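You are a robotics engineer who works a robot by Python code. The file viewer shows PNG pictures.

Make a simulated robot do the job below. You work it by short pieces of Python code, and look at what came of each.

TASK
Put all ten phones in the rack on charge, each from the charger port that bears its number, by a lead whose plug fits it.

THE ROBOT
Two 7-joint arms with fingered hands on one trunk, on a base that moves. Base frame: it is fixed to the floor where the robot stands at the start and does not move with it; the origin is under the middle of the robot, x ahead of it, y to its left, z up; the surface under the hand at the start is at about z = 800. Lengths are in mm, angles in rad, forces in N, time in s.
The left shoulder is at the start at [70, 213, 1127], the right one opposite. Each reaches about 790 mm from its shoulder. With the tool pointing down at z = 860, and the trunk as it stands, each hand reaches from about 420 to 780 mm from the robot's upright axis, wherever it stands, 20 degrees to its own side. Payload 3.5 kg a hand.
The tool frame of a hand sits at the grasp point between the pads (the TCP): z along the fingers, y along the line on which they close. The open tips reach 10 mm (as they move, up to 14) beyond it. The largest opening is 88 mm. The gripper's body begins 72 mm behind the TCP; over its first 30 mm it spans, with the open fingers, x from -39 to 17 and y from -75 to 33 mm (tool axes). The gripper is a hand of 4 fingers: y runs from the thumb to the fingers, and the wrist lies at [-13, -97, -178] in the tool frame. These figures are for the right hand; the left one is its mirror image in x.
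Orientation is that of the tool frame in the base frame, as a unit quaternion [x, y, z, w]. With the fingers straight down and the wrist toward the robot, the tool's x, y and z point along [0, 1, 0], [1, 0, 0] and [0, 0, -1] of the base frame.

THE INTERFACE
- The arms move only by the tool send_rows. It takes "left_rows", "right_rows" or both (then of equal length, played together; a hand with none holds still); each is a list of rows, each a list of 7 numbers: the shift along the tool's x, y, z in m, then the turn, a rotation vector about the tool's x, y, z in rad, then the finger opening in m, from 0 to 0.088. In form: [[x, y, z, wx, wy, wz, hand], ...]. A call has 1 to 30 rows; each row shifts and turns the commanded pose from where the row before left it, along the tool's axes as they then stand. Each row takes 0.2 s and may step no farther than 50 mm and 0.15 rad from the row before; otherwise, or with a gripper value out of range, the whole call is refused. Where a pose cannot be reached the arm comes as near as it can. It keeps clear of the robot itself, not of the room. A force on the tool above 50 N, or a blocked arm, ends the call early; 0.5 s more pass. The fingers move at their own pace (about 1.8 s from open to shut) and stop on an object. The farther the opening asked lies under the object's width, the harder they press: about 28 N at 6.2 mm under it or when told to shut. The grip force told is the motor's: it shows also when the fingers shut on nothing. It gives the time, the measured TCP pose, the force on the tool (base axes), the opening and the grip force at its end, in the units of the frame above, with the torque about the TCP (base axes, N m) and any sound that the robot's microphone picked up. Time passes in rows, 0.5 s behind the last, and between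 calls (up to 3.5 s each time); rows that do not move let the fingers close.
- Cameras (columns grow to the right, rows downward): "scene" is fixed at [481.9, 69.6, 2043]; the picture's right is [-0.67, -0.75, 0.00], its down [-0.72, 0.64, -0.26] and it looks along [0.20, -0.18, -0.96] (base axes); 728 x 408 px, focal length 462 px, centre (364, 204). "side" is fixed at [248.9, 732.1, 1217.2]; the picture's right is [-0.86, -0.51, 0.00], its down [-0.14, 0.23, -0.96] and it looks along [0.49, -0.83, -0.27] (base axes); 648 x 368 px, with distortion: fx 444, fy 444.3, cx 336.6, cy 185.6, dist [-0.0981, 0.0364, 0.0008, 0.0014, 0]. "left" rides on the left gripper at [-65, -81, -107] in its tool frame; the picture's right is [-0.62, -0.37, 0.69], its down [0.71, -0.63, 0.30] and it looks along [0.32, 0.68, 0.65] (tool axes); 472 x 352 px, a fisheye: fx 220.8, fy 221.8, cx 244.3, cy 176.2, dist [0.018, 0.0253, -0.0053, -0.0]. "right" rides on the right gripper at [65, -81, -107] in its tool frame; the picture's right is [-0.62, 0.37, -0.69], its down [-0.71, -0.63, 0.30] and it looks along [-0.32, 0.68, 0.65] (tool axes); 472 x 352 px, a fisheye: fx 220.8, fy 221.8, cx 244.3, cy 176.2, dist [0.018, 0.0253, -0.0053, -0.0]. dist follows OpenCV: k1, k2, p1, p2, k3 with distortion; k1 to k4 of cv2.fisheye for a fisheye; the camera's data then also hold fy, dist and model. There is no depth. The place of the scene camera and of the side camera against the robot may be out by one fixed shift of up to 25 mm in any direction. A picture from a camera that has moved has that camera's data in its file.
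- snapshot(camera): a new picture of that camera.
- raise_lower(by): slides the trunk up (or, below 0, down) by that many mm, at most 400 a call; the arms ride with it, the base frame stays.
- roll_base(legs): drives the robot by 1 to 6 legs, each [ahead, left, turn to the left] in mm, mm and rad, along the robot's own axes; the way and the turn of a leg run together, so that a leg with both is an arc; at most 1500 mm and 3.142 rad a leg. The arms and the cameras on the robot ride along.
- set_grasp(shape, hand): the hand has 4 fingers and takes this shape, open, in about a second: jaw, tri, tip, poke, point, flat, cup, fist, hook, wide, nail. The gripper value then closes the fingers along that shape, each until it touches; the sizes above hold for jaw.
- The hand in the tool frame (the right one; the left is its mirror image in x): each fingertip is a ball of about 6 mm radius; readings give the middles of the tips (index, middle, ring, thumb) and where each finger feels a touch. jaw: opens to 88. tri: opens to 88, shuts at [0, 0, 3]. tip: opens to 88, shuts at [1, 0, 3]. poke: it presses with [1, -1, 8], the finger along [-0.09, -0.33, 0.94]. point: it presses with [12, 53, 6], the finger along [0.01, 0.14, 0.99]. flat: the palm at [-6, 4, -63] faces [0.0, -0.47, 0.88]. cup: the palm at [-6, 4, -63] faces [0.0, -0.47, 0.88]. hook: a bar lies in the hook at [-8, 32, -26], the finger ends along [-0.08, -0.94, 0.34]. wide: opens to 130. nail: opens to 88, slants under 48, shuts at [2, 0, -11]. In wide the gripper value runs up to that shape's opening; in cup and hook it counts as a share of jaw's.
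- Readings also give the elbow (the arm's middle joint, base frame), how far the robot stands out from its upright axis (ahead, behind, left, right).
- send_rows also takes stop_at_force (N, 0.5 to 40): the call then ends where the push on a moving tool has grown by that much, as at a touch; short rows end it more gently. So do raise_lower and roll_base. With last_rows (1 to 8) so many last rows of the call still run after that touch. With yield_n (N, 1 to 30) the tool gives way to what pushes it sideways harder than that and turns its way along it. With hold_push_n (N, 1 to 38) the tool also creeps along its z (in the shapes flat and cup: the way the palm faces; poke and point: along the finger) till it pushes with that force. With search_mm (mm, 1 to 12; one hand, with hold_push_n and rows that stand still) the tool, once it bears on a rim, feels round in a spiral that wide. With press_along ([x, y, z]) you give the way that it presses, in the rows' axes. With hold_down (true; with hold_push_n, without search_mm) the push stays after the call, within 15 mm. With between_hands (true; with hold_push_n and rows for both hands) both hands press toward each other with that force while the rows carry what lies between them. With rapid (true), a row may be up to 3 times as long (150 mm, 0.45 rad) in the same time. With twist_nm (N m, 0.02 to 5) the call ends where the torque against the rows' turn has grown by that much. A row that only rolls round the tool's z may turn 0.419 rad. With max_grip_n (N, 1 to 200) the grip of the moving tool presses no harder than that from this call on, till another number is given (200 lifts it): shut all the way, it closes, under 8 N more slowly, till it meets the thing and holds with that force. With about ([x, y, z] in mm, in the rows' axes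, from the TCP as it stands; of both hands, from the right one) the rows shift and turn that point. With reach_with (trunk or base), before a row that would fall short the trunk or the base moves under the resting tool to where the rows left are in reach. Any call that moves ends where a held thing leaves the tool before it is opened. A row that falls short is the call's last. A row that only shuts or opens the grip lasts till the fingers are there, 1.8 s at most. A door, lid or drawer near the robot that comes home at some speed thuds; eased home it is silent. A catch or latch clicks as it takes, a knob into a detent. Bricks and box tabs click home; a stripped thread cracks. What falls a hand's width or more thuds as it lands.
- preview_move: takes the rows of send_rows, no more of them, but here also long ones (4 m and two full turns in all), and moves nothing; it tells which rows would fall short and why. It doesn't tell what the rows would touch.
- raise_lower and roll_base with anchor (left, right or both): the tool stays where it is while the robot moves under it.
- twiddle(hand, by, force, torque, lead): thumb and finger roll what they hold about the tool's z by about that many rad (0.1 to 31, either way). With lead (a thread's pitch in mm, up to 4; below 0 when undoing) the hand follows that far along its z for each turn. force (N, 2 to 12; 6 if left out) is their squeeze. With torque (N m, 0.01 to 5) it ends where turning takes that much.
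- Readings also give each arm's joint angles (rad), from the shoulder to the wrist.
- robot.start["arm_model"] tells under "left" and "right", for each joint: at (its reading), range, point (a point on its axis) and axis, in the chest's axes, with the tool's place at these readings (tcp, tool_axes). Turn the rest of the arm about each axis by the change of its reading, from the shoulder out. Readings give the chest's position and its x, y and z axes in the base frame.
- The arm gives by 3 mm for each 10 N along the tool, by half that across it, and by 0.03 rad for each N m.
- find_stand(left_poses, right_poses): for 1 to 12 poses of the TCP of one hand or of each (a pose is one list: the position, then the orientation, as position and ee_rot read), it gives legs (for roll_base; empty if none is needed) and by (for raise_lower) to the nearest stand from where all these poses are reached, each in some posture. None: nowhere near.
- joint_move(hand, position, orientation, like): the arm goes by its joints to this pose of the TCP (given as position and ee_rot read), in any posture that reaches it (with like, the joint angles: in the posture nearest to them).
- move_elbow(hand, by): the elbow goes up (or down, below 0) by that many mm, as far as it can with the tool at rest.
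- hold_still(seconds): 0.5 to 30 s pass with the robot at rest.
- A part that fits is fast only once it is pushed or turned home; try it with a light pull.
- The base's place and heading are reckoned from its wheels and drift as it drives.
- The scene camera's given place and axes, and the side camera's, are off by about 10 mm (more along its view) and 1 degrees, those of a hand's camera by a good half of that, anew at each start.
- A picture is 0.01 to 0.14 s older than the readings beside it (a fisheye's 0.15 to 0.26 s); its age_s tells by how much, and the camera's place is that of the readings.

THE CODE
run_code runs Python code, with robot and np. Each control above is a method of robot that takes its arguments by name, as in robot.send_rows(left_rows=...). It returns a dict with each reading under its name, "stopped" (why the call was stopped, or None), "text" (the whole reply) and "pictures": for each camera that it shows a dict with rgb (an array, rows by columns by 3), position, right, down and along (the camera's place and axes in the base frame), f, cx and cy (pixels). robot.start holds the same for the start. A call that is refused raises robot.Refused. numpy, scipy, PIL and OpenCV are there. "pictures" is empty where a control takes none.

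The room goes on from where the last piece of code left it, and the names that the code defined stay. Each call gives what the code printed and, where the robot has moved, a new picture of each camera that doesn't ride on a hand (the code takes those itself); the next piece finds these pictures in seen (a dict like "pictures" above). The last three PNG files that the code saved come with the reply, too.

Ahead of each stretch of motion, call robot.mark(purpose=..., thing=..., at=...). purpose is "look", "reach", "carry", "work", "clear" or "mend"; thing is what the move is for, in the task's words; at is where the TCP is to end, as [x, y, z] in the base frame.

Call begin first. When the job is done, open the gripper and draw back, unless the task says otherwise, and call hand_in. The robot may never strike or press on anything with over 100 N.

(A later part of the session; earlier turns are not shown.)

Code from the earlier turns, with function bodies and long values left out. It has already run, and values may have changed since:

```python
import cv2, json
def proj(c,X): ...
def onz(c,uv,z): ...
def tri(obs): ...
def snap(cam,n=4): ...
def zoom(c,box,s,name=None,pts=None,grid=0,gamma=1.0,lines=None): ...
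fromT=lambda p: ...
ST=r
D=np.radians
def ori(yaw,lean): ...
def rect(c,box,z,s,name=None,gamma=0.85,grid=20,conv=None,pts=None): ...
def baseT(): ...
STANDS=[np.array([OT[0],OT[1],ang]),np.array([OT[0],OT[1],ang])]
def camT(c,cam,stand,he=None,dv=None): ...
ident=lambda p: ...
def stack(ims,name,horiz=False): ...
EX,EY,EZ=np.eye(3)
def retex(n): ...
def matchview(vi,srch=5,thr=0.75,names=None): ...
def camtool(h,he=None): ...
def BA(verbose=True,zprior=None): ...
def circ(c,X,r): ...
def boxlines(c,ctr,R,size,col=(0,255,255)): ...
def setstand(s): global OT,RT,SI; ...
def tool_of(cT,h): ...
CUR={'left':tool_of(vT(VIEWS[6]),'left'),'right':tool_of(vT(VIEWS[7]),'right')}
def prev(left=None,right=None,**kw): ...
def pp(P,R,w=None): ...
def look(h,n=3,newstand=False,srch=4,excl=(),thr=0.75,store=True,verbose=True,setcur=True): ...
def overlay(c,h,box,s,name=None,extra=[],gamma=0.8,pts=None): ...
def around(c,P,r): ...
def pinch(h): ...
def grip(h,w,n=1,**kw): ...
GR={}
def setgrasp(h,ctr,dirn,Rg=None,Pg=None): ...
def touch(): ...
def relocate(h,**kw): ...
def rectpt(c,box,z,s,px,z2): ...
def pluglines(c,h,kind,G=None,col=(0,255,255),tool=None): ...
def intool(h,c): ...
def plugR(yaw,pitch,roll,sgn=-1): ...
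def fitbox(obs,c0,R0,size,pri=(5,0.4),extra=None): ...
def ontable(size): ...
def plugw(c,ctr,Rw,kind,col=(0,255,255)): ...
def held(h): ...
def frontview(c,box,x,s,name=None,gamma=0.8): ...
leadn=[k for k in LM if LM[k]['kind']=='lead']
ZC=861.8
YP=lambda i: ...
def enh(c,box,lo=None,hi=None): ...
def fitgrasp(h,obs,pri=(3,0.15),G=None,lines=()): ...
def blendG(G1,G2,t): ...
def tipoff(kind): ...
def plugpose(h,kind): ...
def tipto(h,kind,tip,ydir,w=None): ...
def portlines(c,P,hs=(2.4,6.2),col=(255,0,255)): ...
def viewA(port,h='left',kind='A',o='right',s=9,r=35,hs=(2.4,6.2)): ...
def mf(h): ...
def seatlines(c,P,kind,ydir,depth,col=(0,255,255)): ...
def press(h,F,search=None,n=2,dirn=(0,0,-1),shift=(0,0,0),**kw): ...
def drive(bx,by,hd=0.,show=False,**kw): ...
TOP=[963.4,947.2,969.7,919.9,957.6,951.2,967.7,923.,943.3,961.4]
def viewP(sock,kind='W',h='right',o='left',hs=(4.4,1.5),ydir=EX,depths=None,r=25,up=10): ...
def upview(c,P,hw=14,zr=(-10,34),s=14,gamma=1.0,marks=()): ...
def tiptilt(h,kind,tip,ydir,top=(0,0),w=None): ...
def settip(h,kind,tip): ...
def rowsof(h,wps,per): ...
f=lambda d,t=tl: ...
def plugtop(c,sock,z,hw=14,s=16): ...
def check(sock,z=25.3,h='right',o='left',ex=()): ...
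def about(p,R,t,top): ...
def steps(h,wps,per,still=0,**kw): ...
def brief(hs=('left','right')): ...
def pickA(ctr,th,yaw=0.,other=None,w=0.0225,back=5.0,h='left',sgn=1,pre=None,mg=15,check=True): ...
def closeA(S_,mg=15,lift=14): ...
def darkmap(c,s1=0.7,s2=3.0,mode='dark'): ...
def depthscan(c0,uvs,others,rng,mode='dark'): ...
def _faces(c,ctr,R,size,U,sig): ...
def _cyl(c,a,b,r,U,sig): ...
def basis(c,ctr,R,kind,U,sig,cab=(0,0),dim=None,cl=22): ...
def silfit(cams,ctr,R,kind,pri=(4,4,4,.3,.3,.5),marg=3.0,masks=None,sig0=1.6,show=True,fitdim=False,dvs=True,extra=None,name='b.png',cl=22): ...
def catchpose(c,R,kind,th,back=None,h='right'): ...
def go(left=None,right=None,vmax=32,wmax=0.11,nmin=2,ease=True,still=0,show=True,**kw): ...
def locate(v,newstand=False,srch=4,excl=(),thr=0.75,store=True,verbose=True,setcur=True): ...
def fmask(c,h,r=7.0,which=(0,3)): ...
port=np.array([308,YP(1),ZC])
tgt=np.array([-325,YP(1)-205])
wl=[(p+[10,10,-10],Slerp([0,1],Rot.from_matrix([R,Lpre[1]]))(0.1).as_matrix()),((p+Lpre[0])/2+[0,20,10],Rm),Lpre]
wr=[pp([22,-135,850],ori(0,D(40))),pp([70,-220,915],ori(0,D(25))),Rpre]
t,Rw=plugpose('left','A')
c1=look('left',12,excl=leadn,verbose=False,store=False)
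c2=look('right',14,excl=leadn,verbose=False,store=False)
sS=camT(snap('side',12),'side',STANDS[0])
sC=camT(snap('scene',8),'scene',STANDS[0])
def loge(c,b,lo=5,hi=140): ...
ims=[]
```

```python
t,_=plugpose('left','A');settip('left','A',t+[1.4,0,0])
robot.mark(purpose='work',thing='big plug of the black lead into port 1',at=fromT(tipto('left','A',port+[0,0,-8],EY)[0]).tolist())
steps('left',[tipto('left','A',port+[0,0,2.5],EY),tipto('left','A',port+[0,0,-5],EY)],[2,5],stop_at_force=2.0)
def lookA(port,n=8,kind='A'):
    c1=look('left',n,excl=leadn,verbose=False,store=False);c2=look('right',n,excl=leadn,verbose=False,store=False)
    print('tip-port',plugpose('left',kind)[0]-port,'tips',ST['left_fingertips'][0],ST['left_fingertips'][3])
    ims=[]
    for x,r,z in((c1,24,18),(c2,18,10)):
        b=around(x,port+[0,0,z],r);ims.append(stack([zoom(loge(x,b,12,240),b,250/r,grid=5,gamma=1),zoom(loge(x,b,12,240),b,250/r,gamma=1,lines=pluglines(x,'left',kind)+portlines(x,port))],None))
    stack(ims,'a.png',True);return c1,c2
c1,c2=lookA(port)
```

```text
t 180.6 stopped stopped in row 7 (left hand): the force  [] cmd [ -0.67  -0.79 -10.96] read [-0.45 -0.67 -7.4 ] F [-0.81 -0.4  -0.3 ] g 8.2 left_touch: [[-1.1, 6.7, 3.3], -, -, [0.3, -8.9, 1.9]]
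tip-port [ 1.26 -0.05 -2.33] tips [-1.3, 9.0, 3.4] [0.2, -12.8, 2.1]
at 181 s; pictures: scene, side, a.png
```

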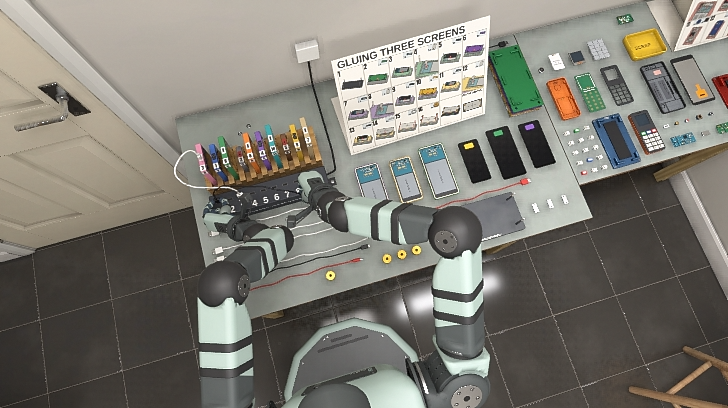

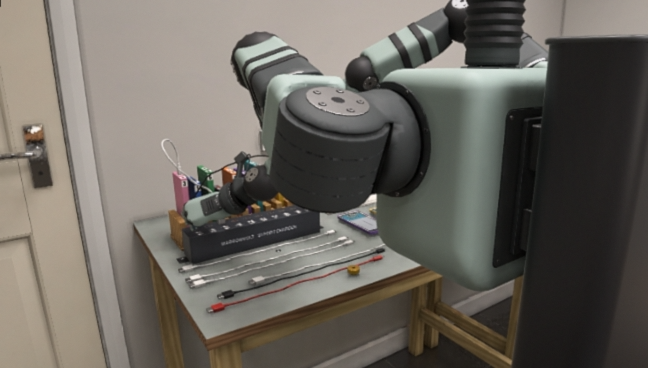

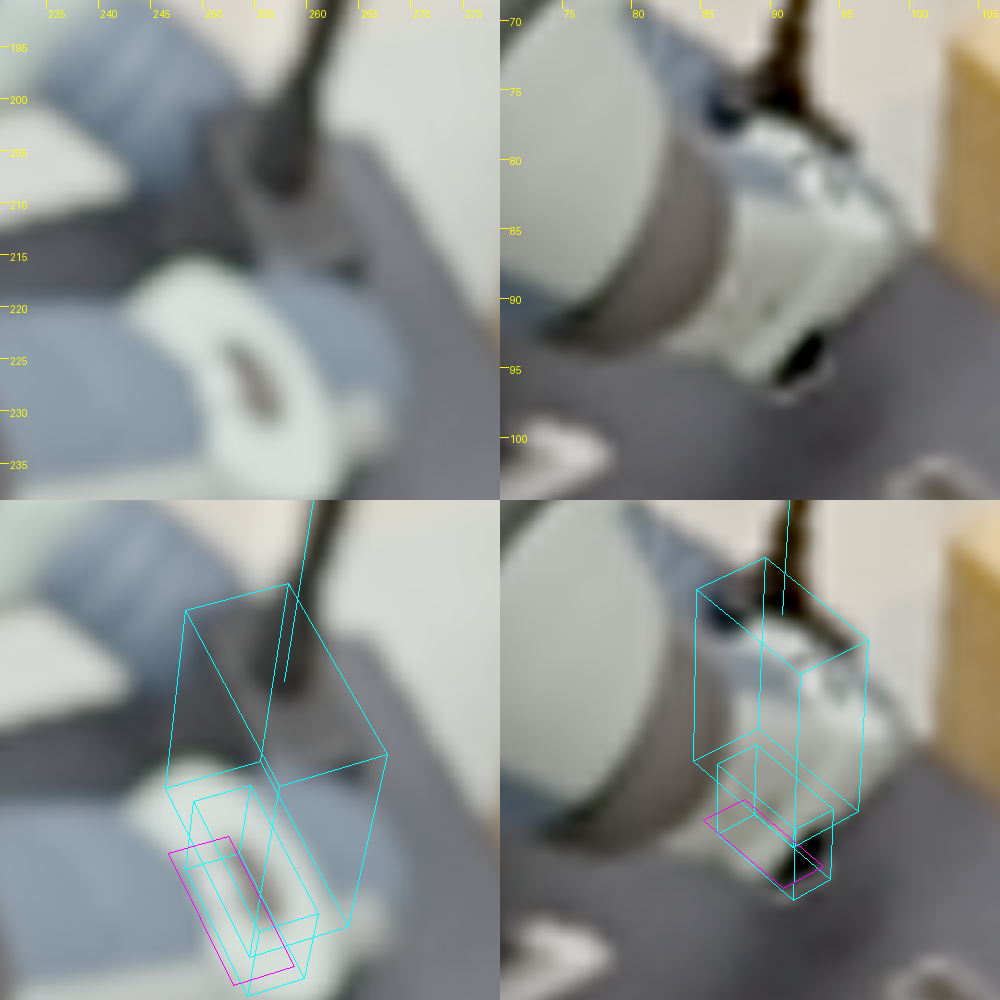

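```python
r=press('left',15,n=6,shift=(-0.9,0,0),max_grip_n=30)
c1,c2=lookA(port)
```

```text
t 182.0 stopped: None []
  left T [303.1 -79.1 878.7] F [-1.7  1.   9.5] w 8.2 g 27.9 q [ 1.92 -0.17  0.41  1.51  1.18  0.31  2.02]  [[-0.8, 7.7, 3.3], -, -, [-3.2, -7.9, 1.8]]
moved [-2.77  1.75 -8.2 ] meanF [-1.66  0.99  9.47] left_touch: [[-0.8, 7.7, 3.3], -, -, [-3.2, -7.9, 1.8]]
tip-port [-0.49  1.28 -9.08] tips [-1.2, 9.8, 3.8] [-3.2, -11.4, 2.3]
at 182 s; pictures: scene, side, a.png
```

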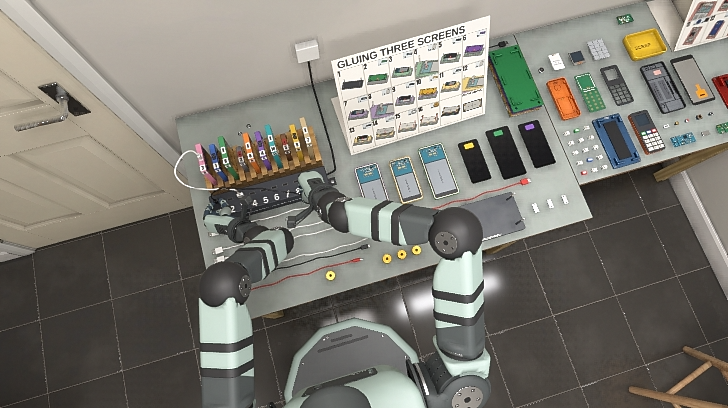

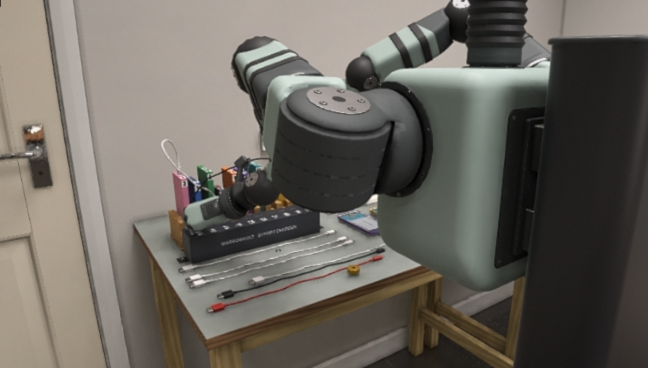

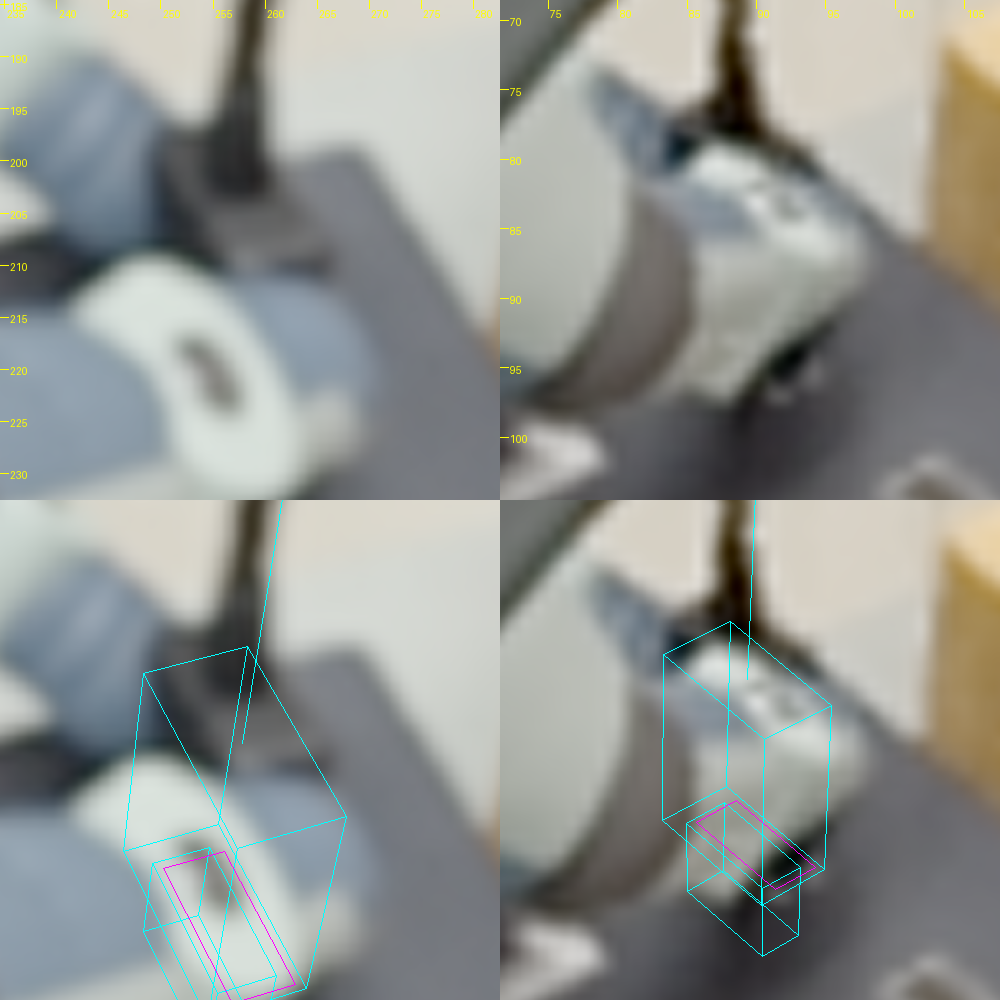

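```python
print(tri([(c1,(257.3,201.3)),(c2,(88.8,78.5))])[0]-port)
for z in (22,24,26,28): print(z,onz(c1,(257.3,201.3),ZC+z)[0]-port,proj(c2,onz(c1,(257.3,201.3),ZC+z)),onz(c1,(250,197.5),ZC+z)[0]-port,onz(c1,(257.5,212.5),ZC+z)[0]-port)
```

```text
[ 0.71  4.97 20.75]
22 [-0.05  4.42 22.  ] [[88.3 78. ]] [-3.42  9.22 22.  ] [-3.91 -4.55 22.  ]
24 [-1.    2.84 24.  ] [[88.49 77.6 ]] [-4.31  7.56 24.  ] [-4.78 -5.97 24.  ]
26 [-1.95  1.26 26.  ] [[88.68 77.19]] [-5.19  5.89 26.  ] [-5.66 -7.38 26.  ]
28 [-2.89 -0.32 28.  ] [[88.88 76.77]] [-6.08  4.22 28.  ] [-6.54 -8.8  28.  ]
at 182 s; pictures: none, as the robot has not moved
```

```python
r=press('left',15,n=7,shift=(2.4,-1.3,0),max_grip_n=30)
c1,c2=lookA(port)
```

```text
t 183.7 stopped: None ['heard: snap']
  left T [304.8 -80.  875.2] F [-2.9  2.5 13.5] w 7.8 g 28.3 q [ 1.9  -0.17  0.41  1.49  1.17  0.31  2.01]  [[-1.1, 8.0, 3.0], -, -, [-1.6, -8.5, 2.2]]
moved [ 1.74 -0.81 -3.5 ] meanF [-2.9   2.45 13.52] left_touch: [[-1.1, 8.0, 3.0], -, -, [-1.6, -8.5, 2.2]]
tip-port [  1.07   0.02 -12.5 ] tips [-1.2, 9.8, 3.8] [-2.4, -10.2, 1.9]
at 184 s; pictures: scene, side, a.png
```

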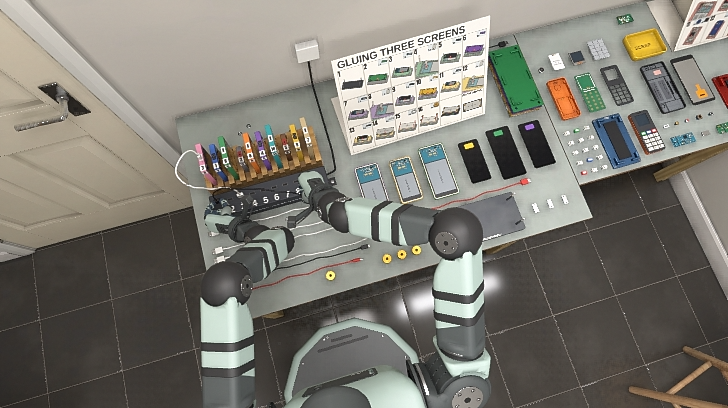

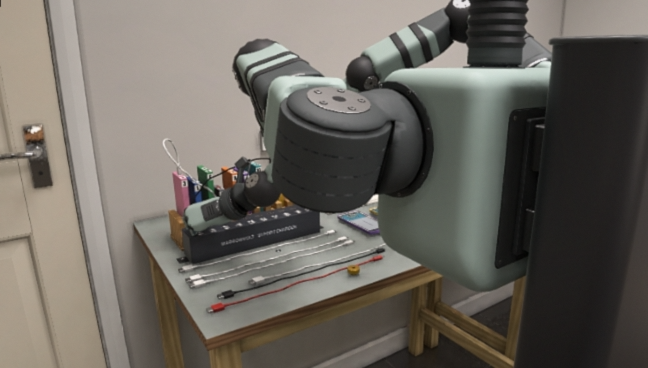

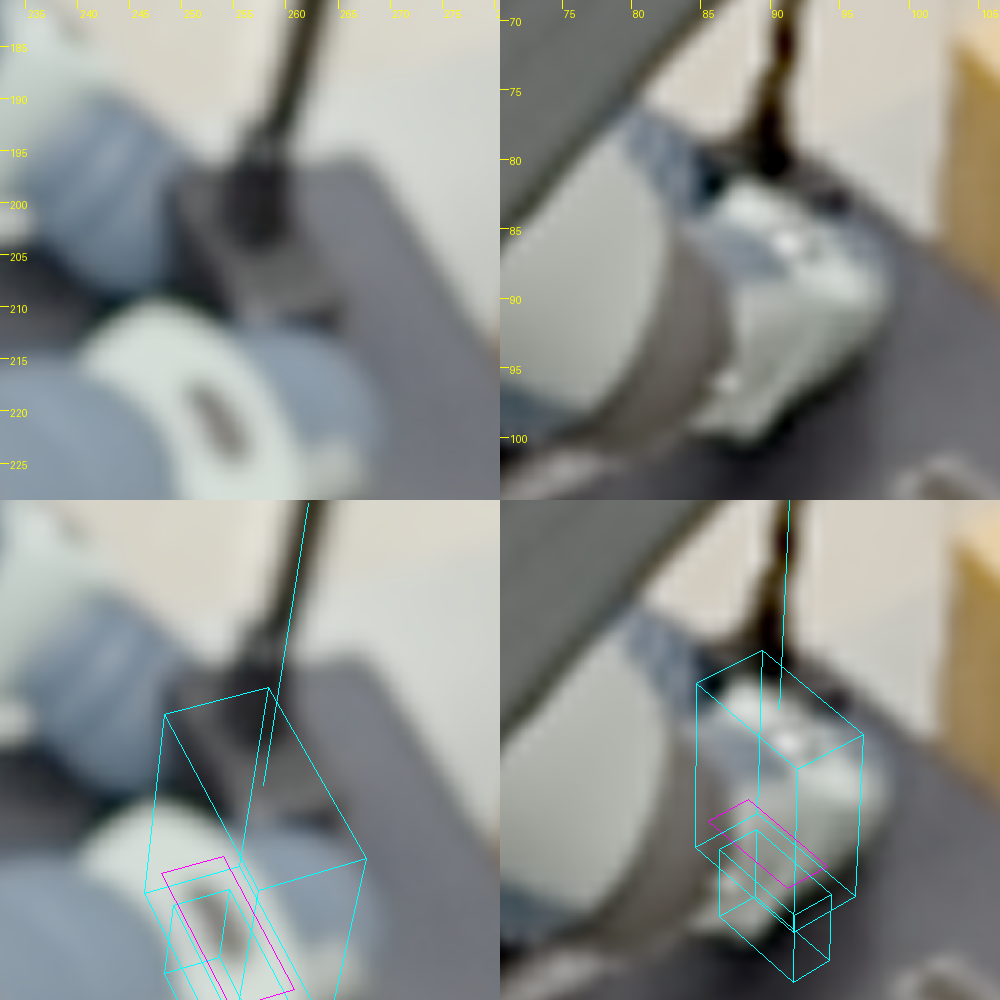

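```python
def campose(h,cpos,R,w=None): return (np.asarray(cpos,float)-R@camtool(h)['position'],R,w)
def camat(h,pose):
    ct=dict(camtool(h));p,R=pose[:2];o=dict(ct);o['position']=p+R@ct['position']
    for k in('right','down','along'): o[k]=R@ct[k]
    return o
def release(h,w=0.022,F=1.5):
    robot.mark(purpose='clear',thing='plug',at=fromT(CUR[h][0]-45*CUR[h][1][:,2]).tolist())
    press(h,F,n=4,max_grip_n=12);grip(h,w)
release('left',0.024)
p,R=CUR['left'];sock=np.array([400,YP(2),TOP[1]]);tgt=np.array([-305,-200.]);off=np.r_[tgt-baseT()[:2],0]
Lv=campose('left',[235,-85,1030],ori(D(60),D(-45)));print(Lv[0],proj(camat('left',Lv),sock),off)
wl=[(p-25*R[:,2]+[0,0,3],R),(p-55*R[:,2]+[0,0,4],ori(D(80),D(-50)))]
go(left=wl,vmax=22)
c1=look('left',4,excl=leadn,store=False);c2=look('right',4,excl=leadn,store=False)
stack([zoom(loge(x,0,12,240),around(x,port+[0,0,10],r),250/r,lines=seatlines(x,port,'A',EY,8.3)+portlines(x,port),gamma=1) for x,r in((c1,30),(c2,22))],'a.png',True)
```

```text
t 184.9 stopped: None []
  left T [305.4 -80.7 877.9] F [-1.9  1.9  5.5] w 9.7 g 11.7 q [ 1.92 -0.17  0.41  1.5   1.17  0.3   2.  ]  [[-0.2, 7.2, 2.7], -, -, [1.3, -8.8, 1.7]]
moved [ 0.58 -0.72  2.7 ] meanF [-1.92  1.92  5.51] left_touch: [[-0.2, 7.2, 2.7], -, -, [1.3, -8.8, 1.7]]
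t 186.4 stopped: None []
  left T [307.3 -81.1 877. ] F [-0.6  1.   0.8] w 25.4 g 0.1 q [ 1.92 -0.17  0.41  1.5   1.17  0.3   2.  ] 
[303.01 -26.91 908.97] [[412.46 142.77]] [15.66 84.42  0.  ]
t 187.9 stopped: None []
  left T [263.6 -80.9 915.2] F [0.8 0.  0.7] w 25.4 g 0.0 q [ 2.14 -0.07  0.45  1.89  1.11  0.44  2.  ] 
left n 10 inl 9 med 0.37 dv [-2.07  0.71 -1.6 ] [-0.68 -1.33  5.85] sd [0.3  0.33 0.32]
  pinch at [263.27 -81.31 910.57] was [262.29 -81.44 912.52] dR [-4.25  2.13  1.88]
right n 24 inl 24 med 0.15 dv [-1.17  0.51 -2.17] [-0.87  0.23  1.29] sd [0.33 0.36 0.3 ]
  pinch at [ 238.69 -300.29  948.31] was [ 237.99 -300.79  948.66] dR [-0.33 -0.34  0.76]
at 188 s; pictures: scene, side, a.png
```

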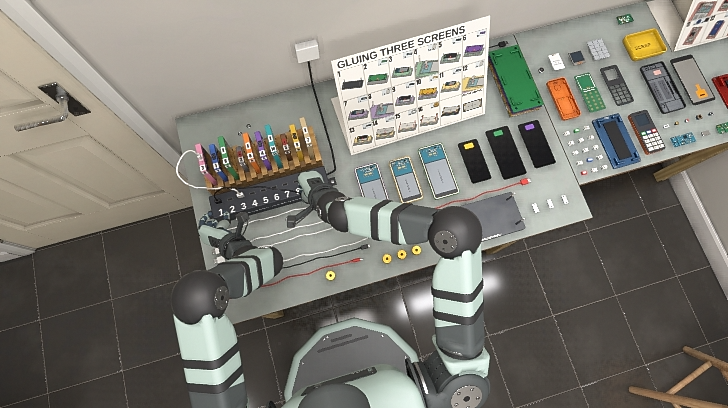

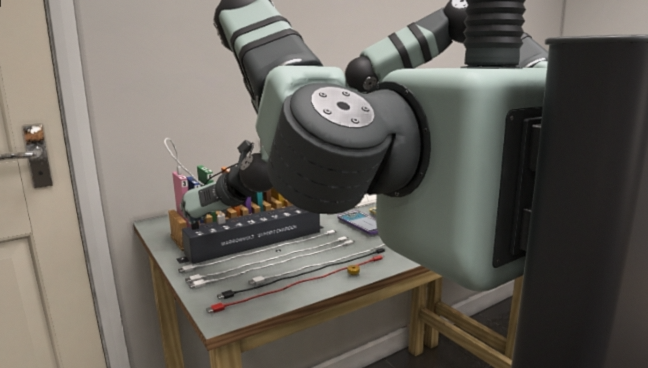

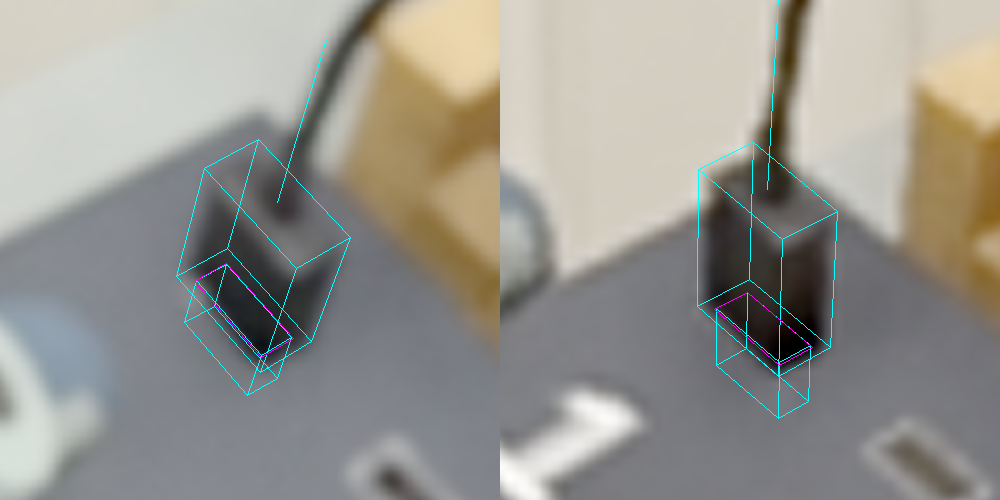

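```python
robot.mark(purpose='carry',thing='small plug of the black lead to phone 1',at=fromT(tipto('right','K',sock,EX)[0]).tolist())
drive(*tgt);cR=relocate('right',excl=leadn);cL=look('left',3,excl=leadn)
Lv=campose('left',[238,-88,1025],ori(D(45),D(-38)));print(Lv[0],proj(camat('left',Lv),sock))
wr=[pp([300,-180,1005],ori(0,D(17))),tipto('right','K',sock+[-25,-8,48],EX),tipto('right','K',sock+[0,0,14],EX)]
r=prev(left=[Lv],right=wr)
print(ST['right_fingertips'],ST['right_grip_force'])
```

```text
drive: stopped None baseT [-304.94 -200.05   -0.  ] []
right n 23 inl 22 med 0.16 dv [-0.51  2.63 -2.54] [-1.35 -0.22  1.99] sd [0.37 0.38 0.28]
baseT [-305.42 -198.37   -0.  ]
  pinch at [ 253.77 -215.2   948.  ] was [ 253.85 -217.74  948.23] dR [-1.    0.75  2.87]
left n 1 inl 1 med 0.34 dv [ 0.57  0.31 -1.65] [0.06 0.57 1.1 ] sd [0.79 0.64 0.6 ]
  pinch at [279.44   4.03 910.39] was [279.98   4.36 910.55] dR [ 0.15  0.32 -1.33]
[308.14 -38.91 901.23] [[371.67  96.28]]
9 ['every row is in reach']
[[0.8, 8.8, 3.9], [-7.1, -2.2, -48.9], [-21.2, -3.7, -54.9], [-0.8, -10.1, 1.9]] 5.6
at 190 s; pictures: scene, side
```

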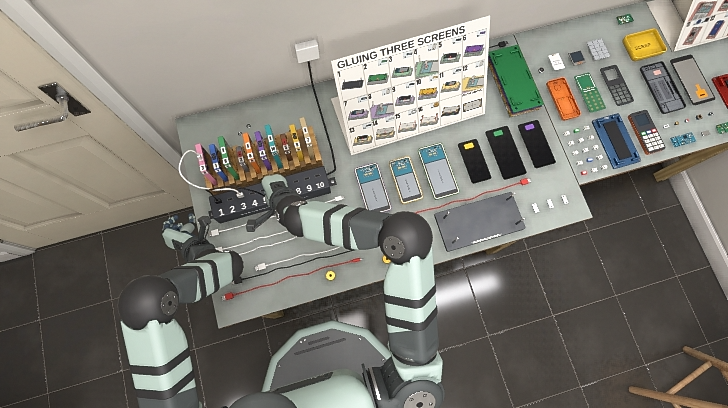

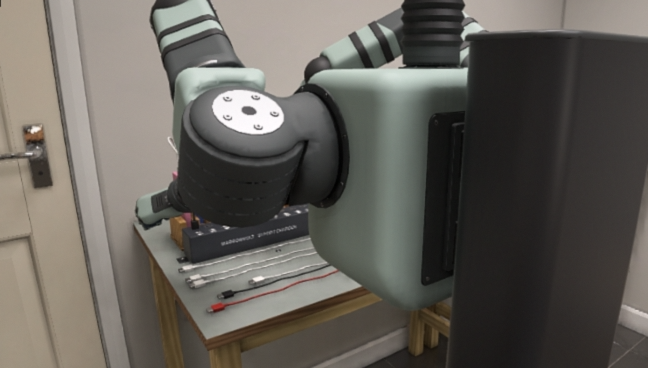

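```python
Lv=campose('left',[236,-82,1025],ori(D(45),D(-38)))
go(left=[Lv],right=wr,vmax=26);print(ST['right_fingertips'])
def lookP(sock,kind,n=8,zc=14,r=22,hs=(4.2,1.6),depth=None):
    c1=look('left',n,excl=leadn,verbose=False,store=False);c2=look('right',n,excl=leadn,verbose=False,store=False)
    t,Rw=plugpose('right',kind);print('tip-sock',t-sock,'axis',Rw[:,2],'tips',ST['right_fingertips'][0],ST['right_fingertips'][3],'nlm',len(c1['v'].get('M',{})),len(c2['v'].get('M',{})))
    ims=[]
    for x,rr,z in((c1,r,zc),(c2,r+6,zc)):
        b=around(x,sock+[0,0,z],rr);e=loge(x,b,14,250)
        ims.append(stack([zoom(e,b,250/rr,grid=5,gamma=1.3),zoom(e,b,250/rr,gamma=1.3,lines=(pluglines(x,'right',kind) if depth is None else seatlines(x,sock,kind,EX,depth))+portlines(x,sock,hs))],None))
    stack(ims,'a.png',True);return c1,c2
c1,c2=lookP(sock,'K',zc=18,r=26)
stack([zoom(c1,(0,0,472,352),1.6,grid=50),zoom(c2,(0,0,472,352),1.6,grid=50)],'c.png',True)
```

```text
t 193.0 stopped: None []
  left T [307.7 -33.9 903.2] F [-0.1  1.1 -1.1] w 25.4 g 0.0 q [2.23 0.12 0.28 1.86 0.38 0.51 0.99] 
  right T [ 403.6 -109.3  989. ] F [-0.6  0.  -0.5] w 9.8 g 6.1 q [ 1.77 -0.38  0.52  0.28  0.44 -0.68 -0.02]  [[1.7, 4.8, 2.1], -, -, [-0.3, -6.2, 3.0]]
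[[0.3, 8.0, 3.0], [-7.1, -2.2, -48.9], [-21.2, -3.7, -54.9], [0.0, -11.3, 2.1]]
tip-sock [ 2.39  0.81 14.61] axis [ 0.  0. -1.] tips [0.3, 8.0, 3.0] [0.0, -11.3, 2.1] nlm 10 8
at 193 s; pictures: scene, side, a.png, c.png
```

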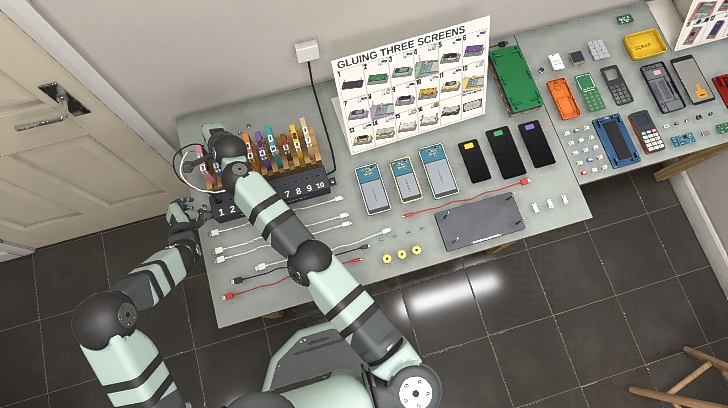

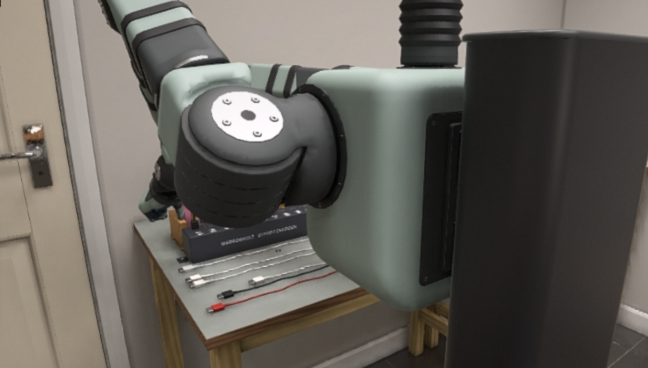

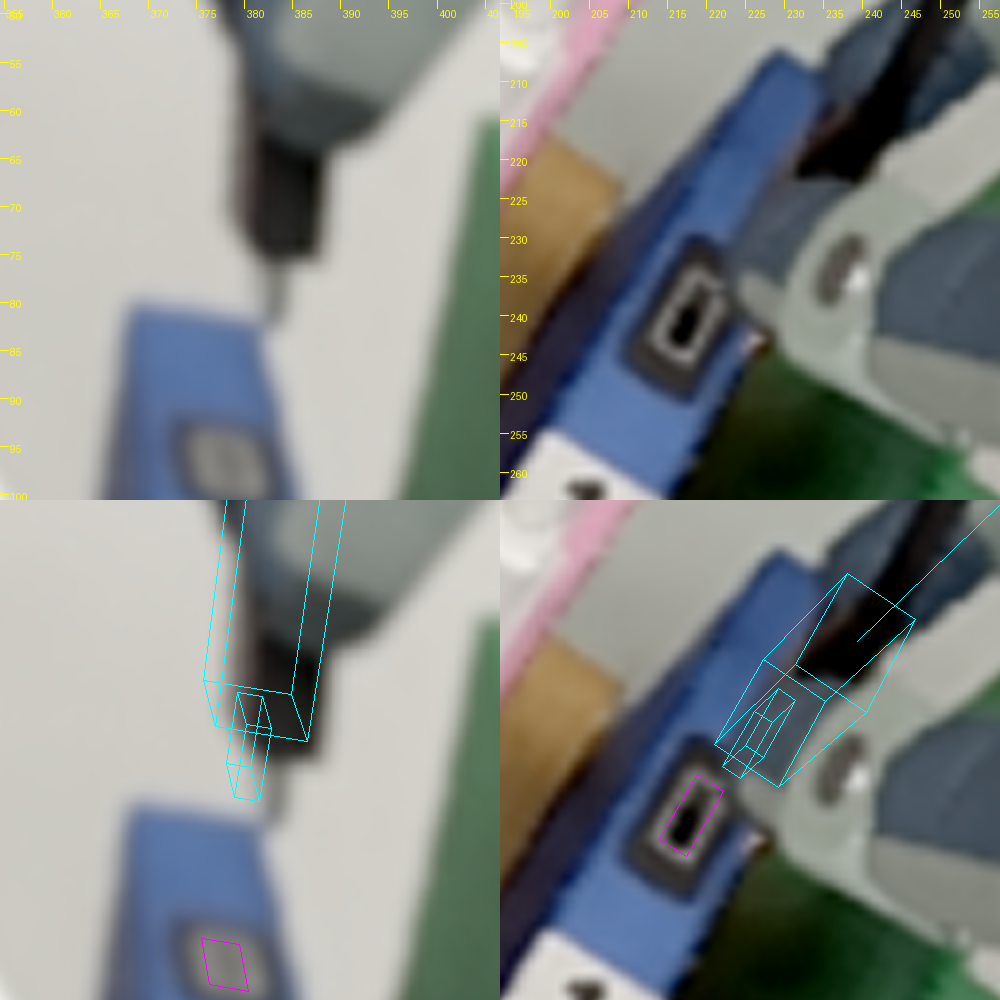

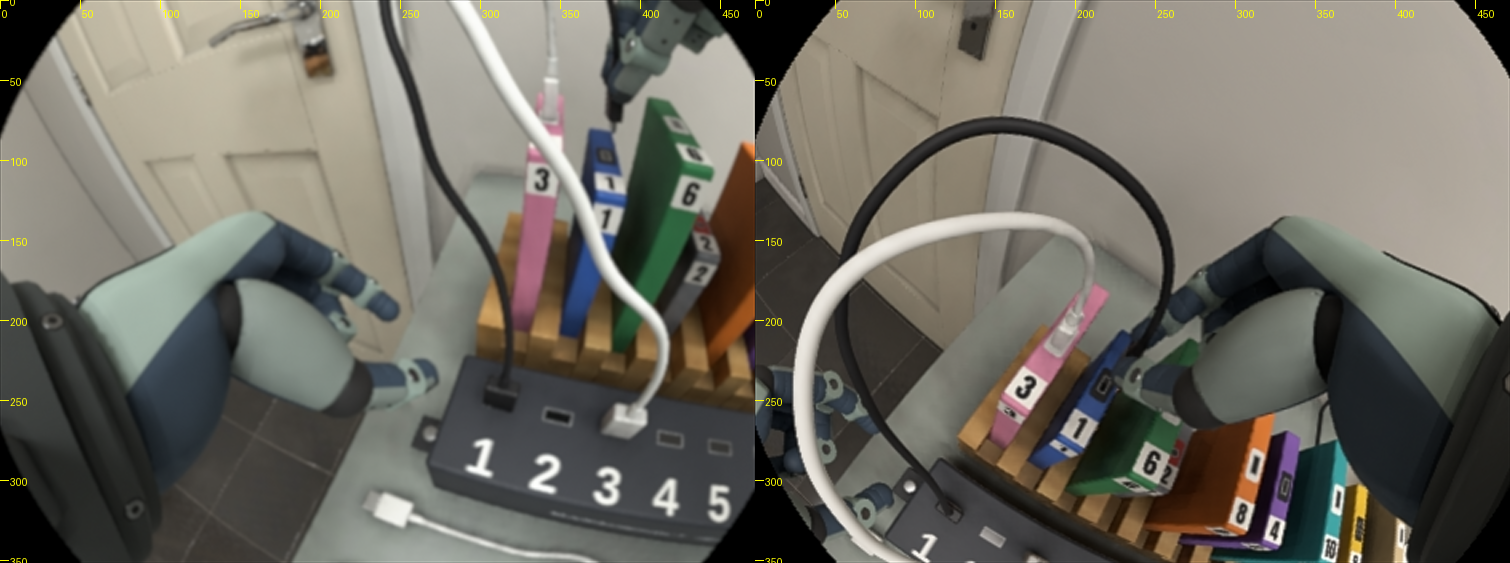

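```python
c1,c2=lookP(sock,'K',n=12,zc=18,r=26)
b1=(370,52,396,88);b2=(212,200,252,252)
stack([zoom(loge(c1,0,14,250),b1,24,grid=2,gamma=1.3),zoom(loge(c2,0,6,200),b2,17,grid=5,gamma=1.0)],'a.png',True)
print(tri([(c1,(382.8,82.3)),(c2,(225.7,243.3))]),sock)
```

```text
tip-sock [ 2.46  0.84 14.67] axis [ 0. -0. -1.] tips [0.3, 8.0, 3.0] [0.0, -11.3, 2.1] nlm 10 9
(array([ 394.08, -112.23,  962.18]), [array([2.3, 0.3]), array([-1.9, -1.4])]) [ 400.   -110.04  947.2 ]
at 193 s; pictures: a.png
```

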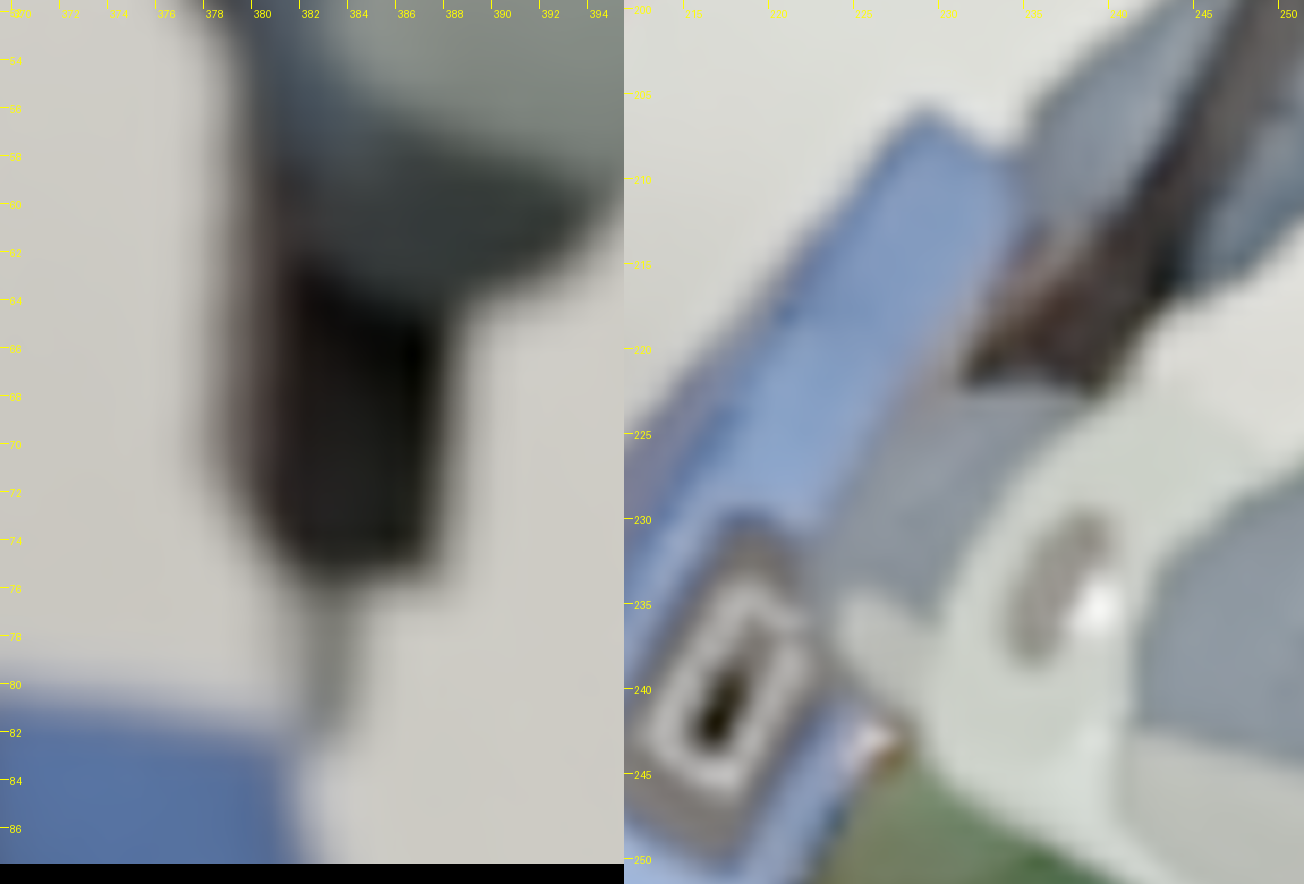

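```python
def polymask(c,polys):
    m=np.zeros(c['rgb'].shape[:2],np.uint8)
    for P in polys: cv2.fillPoly(m,[np.round(np.array(P)).astype(np.int32)],1)
    return m>0
def inhand(h,sy=0.4,sx=0.9,sa=0.09,back=None,sb=1.2):
    p,R=CUR[h];tp=np.array(ST[h+'_fingertips']);mid=p+R@((tp[0]+tp[3])/2+[0,0.3,1.0])
    def ex(c,Rw):
        q=Rw.T@(mid-c);yt=R.T@Rw[:,1]
        return [q[0]/sx,q[1]/sy,yt[0]/sa,yt[2]/sa]+([(q[2]+back)/sb] if back is not None else [])
    return ex
def setG(h,c,Rw):
    p,R=CUR[h];GR[h]=(R.T@(c-p),R.T@Rw)
def curplug(h):
    p,R=CUR[h];o,Rp=GR[h];return p+R@o,R@Rp
m1=polymask(c1,[[(360,30),(410,30),(410,66),(386,66),(378,62),(360,62)],[(360,78),(379,80),(382,84),(384,95),(360,95)]])
m2=~polymask(c2,[[(229,221),(234,213),(238,212),(246,199),(253,201),(246,214),(240,221)]])
c0,R0=curplug('right')
cP,RP=silfit([(c1,1),(c2,0.6)],c0+[0,-1.5,-1],R0,'K',pri=(3,3,3,.2,.3,.2),masks=[m1,m2],extra=inhand('right',back=5))
print('tip-sock',cP+RP[:,2]*tipoff('K')-sock,'pinch in plug',RP.T@(pinch('right')-cP))
```

```text
ctr [ 401.41 -109.8   975.86] axis [-0.05 -0.1  -0.99] width dir [ 1.   -0.01 -0.05] 
 q [ 0.9  -1.01  0.65] [ 3.15 -5.55  0.27] sd [0.16 0.45 0.19] [2.38 0.64 0.97] dim [ 6.99 10.3  19.3 ] px [ 0.02 -0.01 -0.01 -0.02] cost 41.8
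tip-sock [ 0.58 -1.27 13.1 ] pinch in plug [-0.09  0.63 -6.61]
at 193 s; pictures: b.png
```

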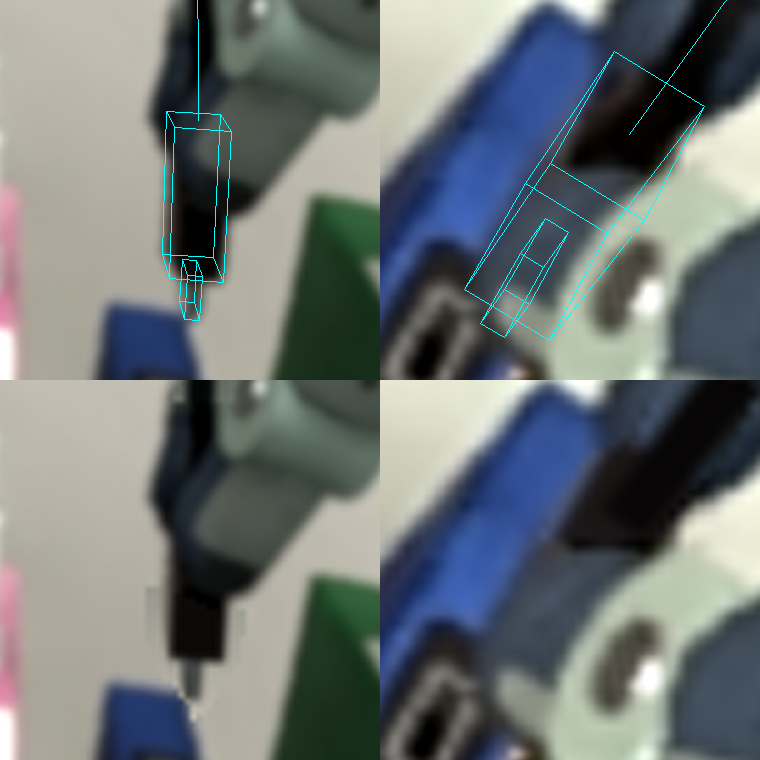

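```python
setG('right',cP,RP)
def sockview(cs,sock,hw=12,s=20,name='a.png',gamma=1.0):
    ims=[]
    for c in cs:
        b=around(c,sock,16);ims.append(rect(enh(c,b),(sock[0]-hw,sock[0]+hw,sock[1]-hw*.75,sock[1]+hw*.75),sock[2],s,conv=ident,grid=2,gamma=gamma,pts=[sock]))
    stack(ims,name,True)
sockview([c1,c2],sock)
```

```text
at 193 s; pictures: a.png
```

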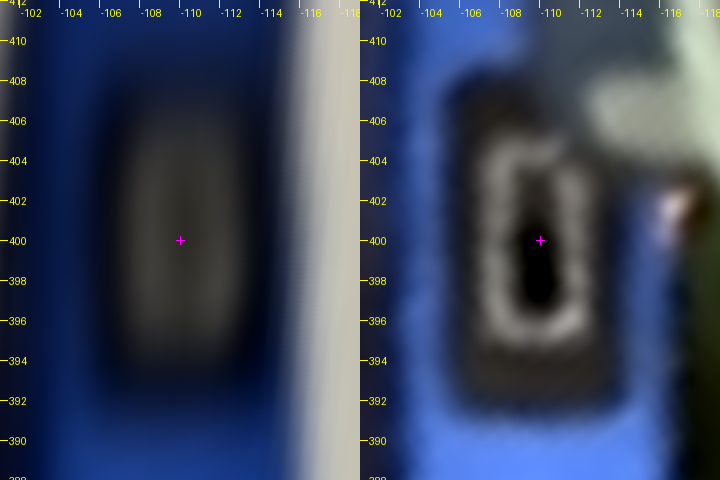

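```python
robot.mark(purpose='work',thing='small plug of the black lead into phone 1',at=fromT(tipto('right','K',sock+[0,0,-6],EX)[0]).tolist())
steps('right',[tiptilt('right','K',sock+[0,0,2.5],EX,top=(D(1.5),D(2)))],[4],stop_at_force=2.0)
c1,c2=lookP(sock,'K',n=10,zc=8,r=17)
```

```text
t 194.9 stopped None [] cmd [ -1.26  -0.31 -10.55] read [ -4.38  -1.08 -12.4 ] F [-0.94 -0.36 -0.7 ] g 6.2 right_touch: [[0.8, 5.5, 2.9], -, -, [0.7, -6.1, 1.7]]
tip-sock [-2.21  0.16  1.99] axis [-0.03 -0.04 -1.  ] tips [0.3, 8.0, 3.0] [1.4, -11.3, 1.9] nlm 10 9
at 195 s; pictures: scene, side, a.png
```

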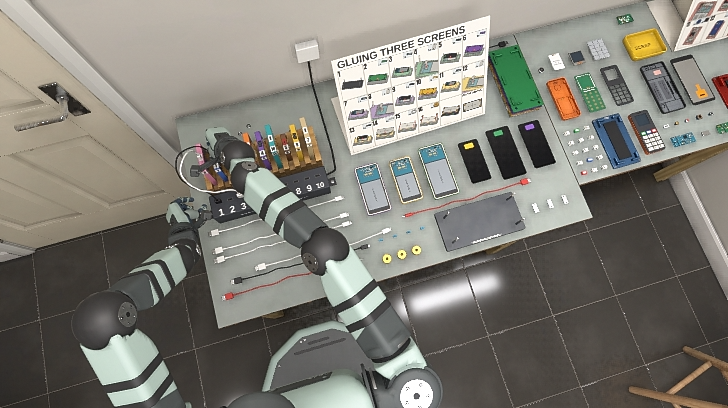

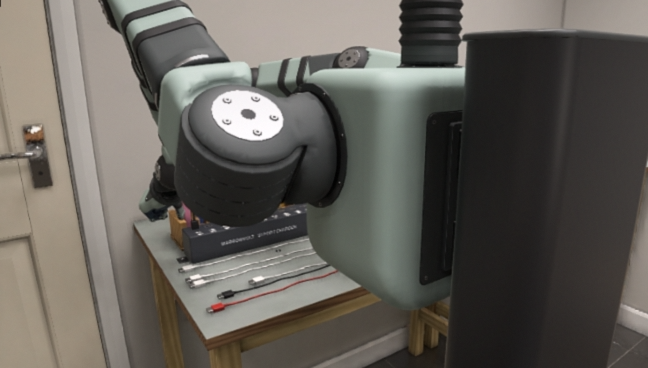

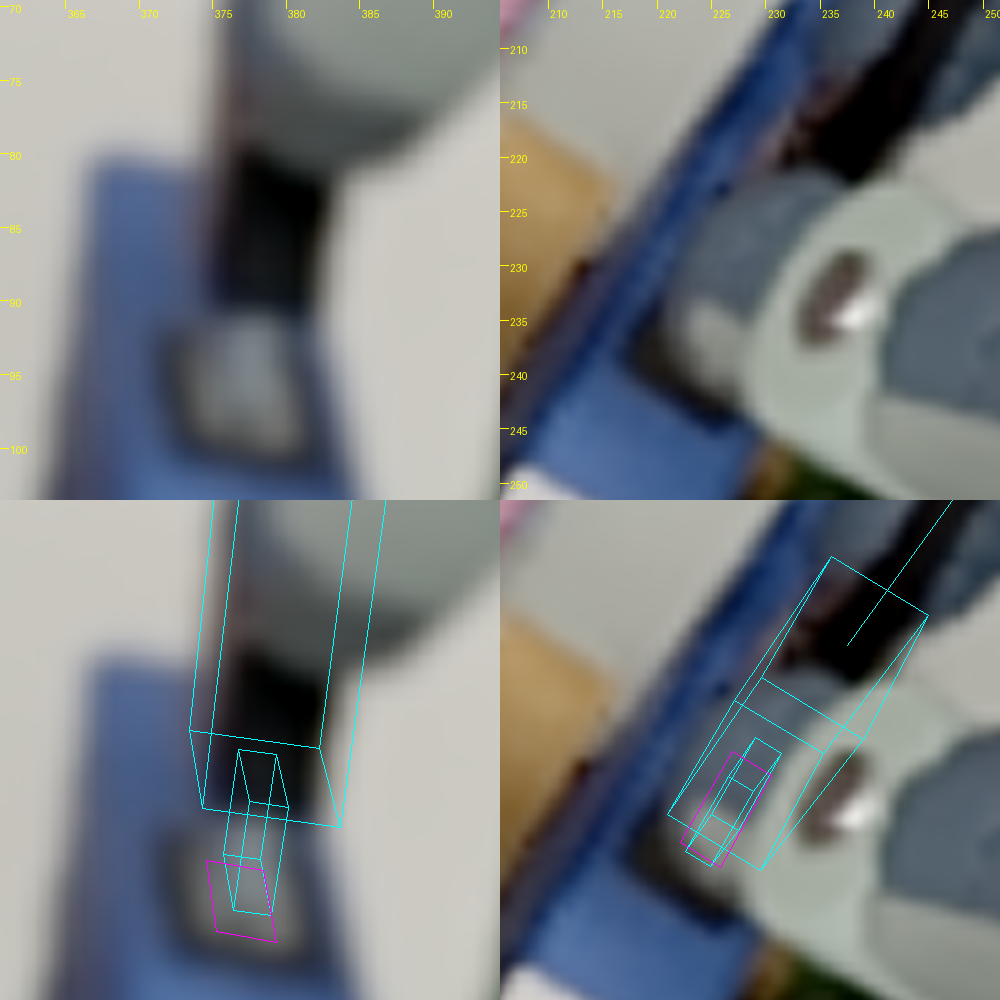

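```python
tp=(D(1.0),D(2))
steps('right',[tiptilt('right','K',sock+[-0.3,0,1.5],EX,top=tp),tiptilt('right','K',sock+[-0.3,0,1.3],EX,top=tp),tiptilt('right','K',sock+[-0.3,0,-4],EX,top=tp)],[1,1,5],stop_at_force=1.8)
c1,c2=lookP(sock,'K',n=10,zc=8,r=17)
```

```text
t 196.8 stopped stopped in row 7 (right hand): the force [] cmd [ 1.63 -0.18 -5.97] read [ 0.45 -1.34 -2.6 ] F [ 0.98 -0.18  1.4 ] g 6.3 right_touch: [[0.1, 4.6, 2.0], -, -, [1.3, -6.4, 2.1]]
tip-sock [-1.52 -1.87 -0.71] axis [-0.02 -0.03 -1.  ] tips [0.3, 8.0, 3.0] [1.4, -11.3, 1.9] nlm 10 9
at 197 s; pictures: scene, side, a.png
```

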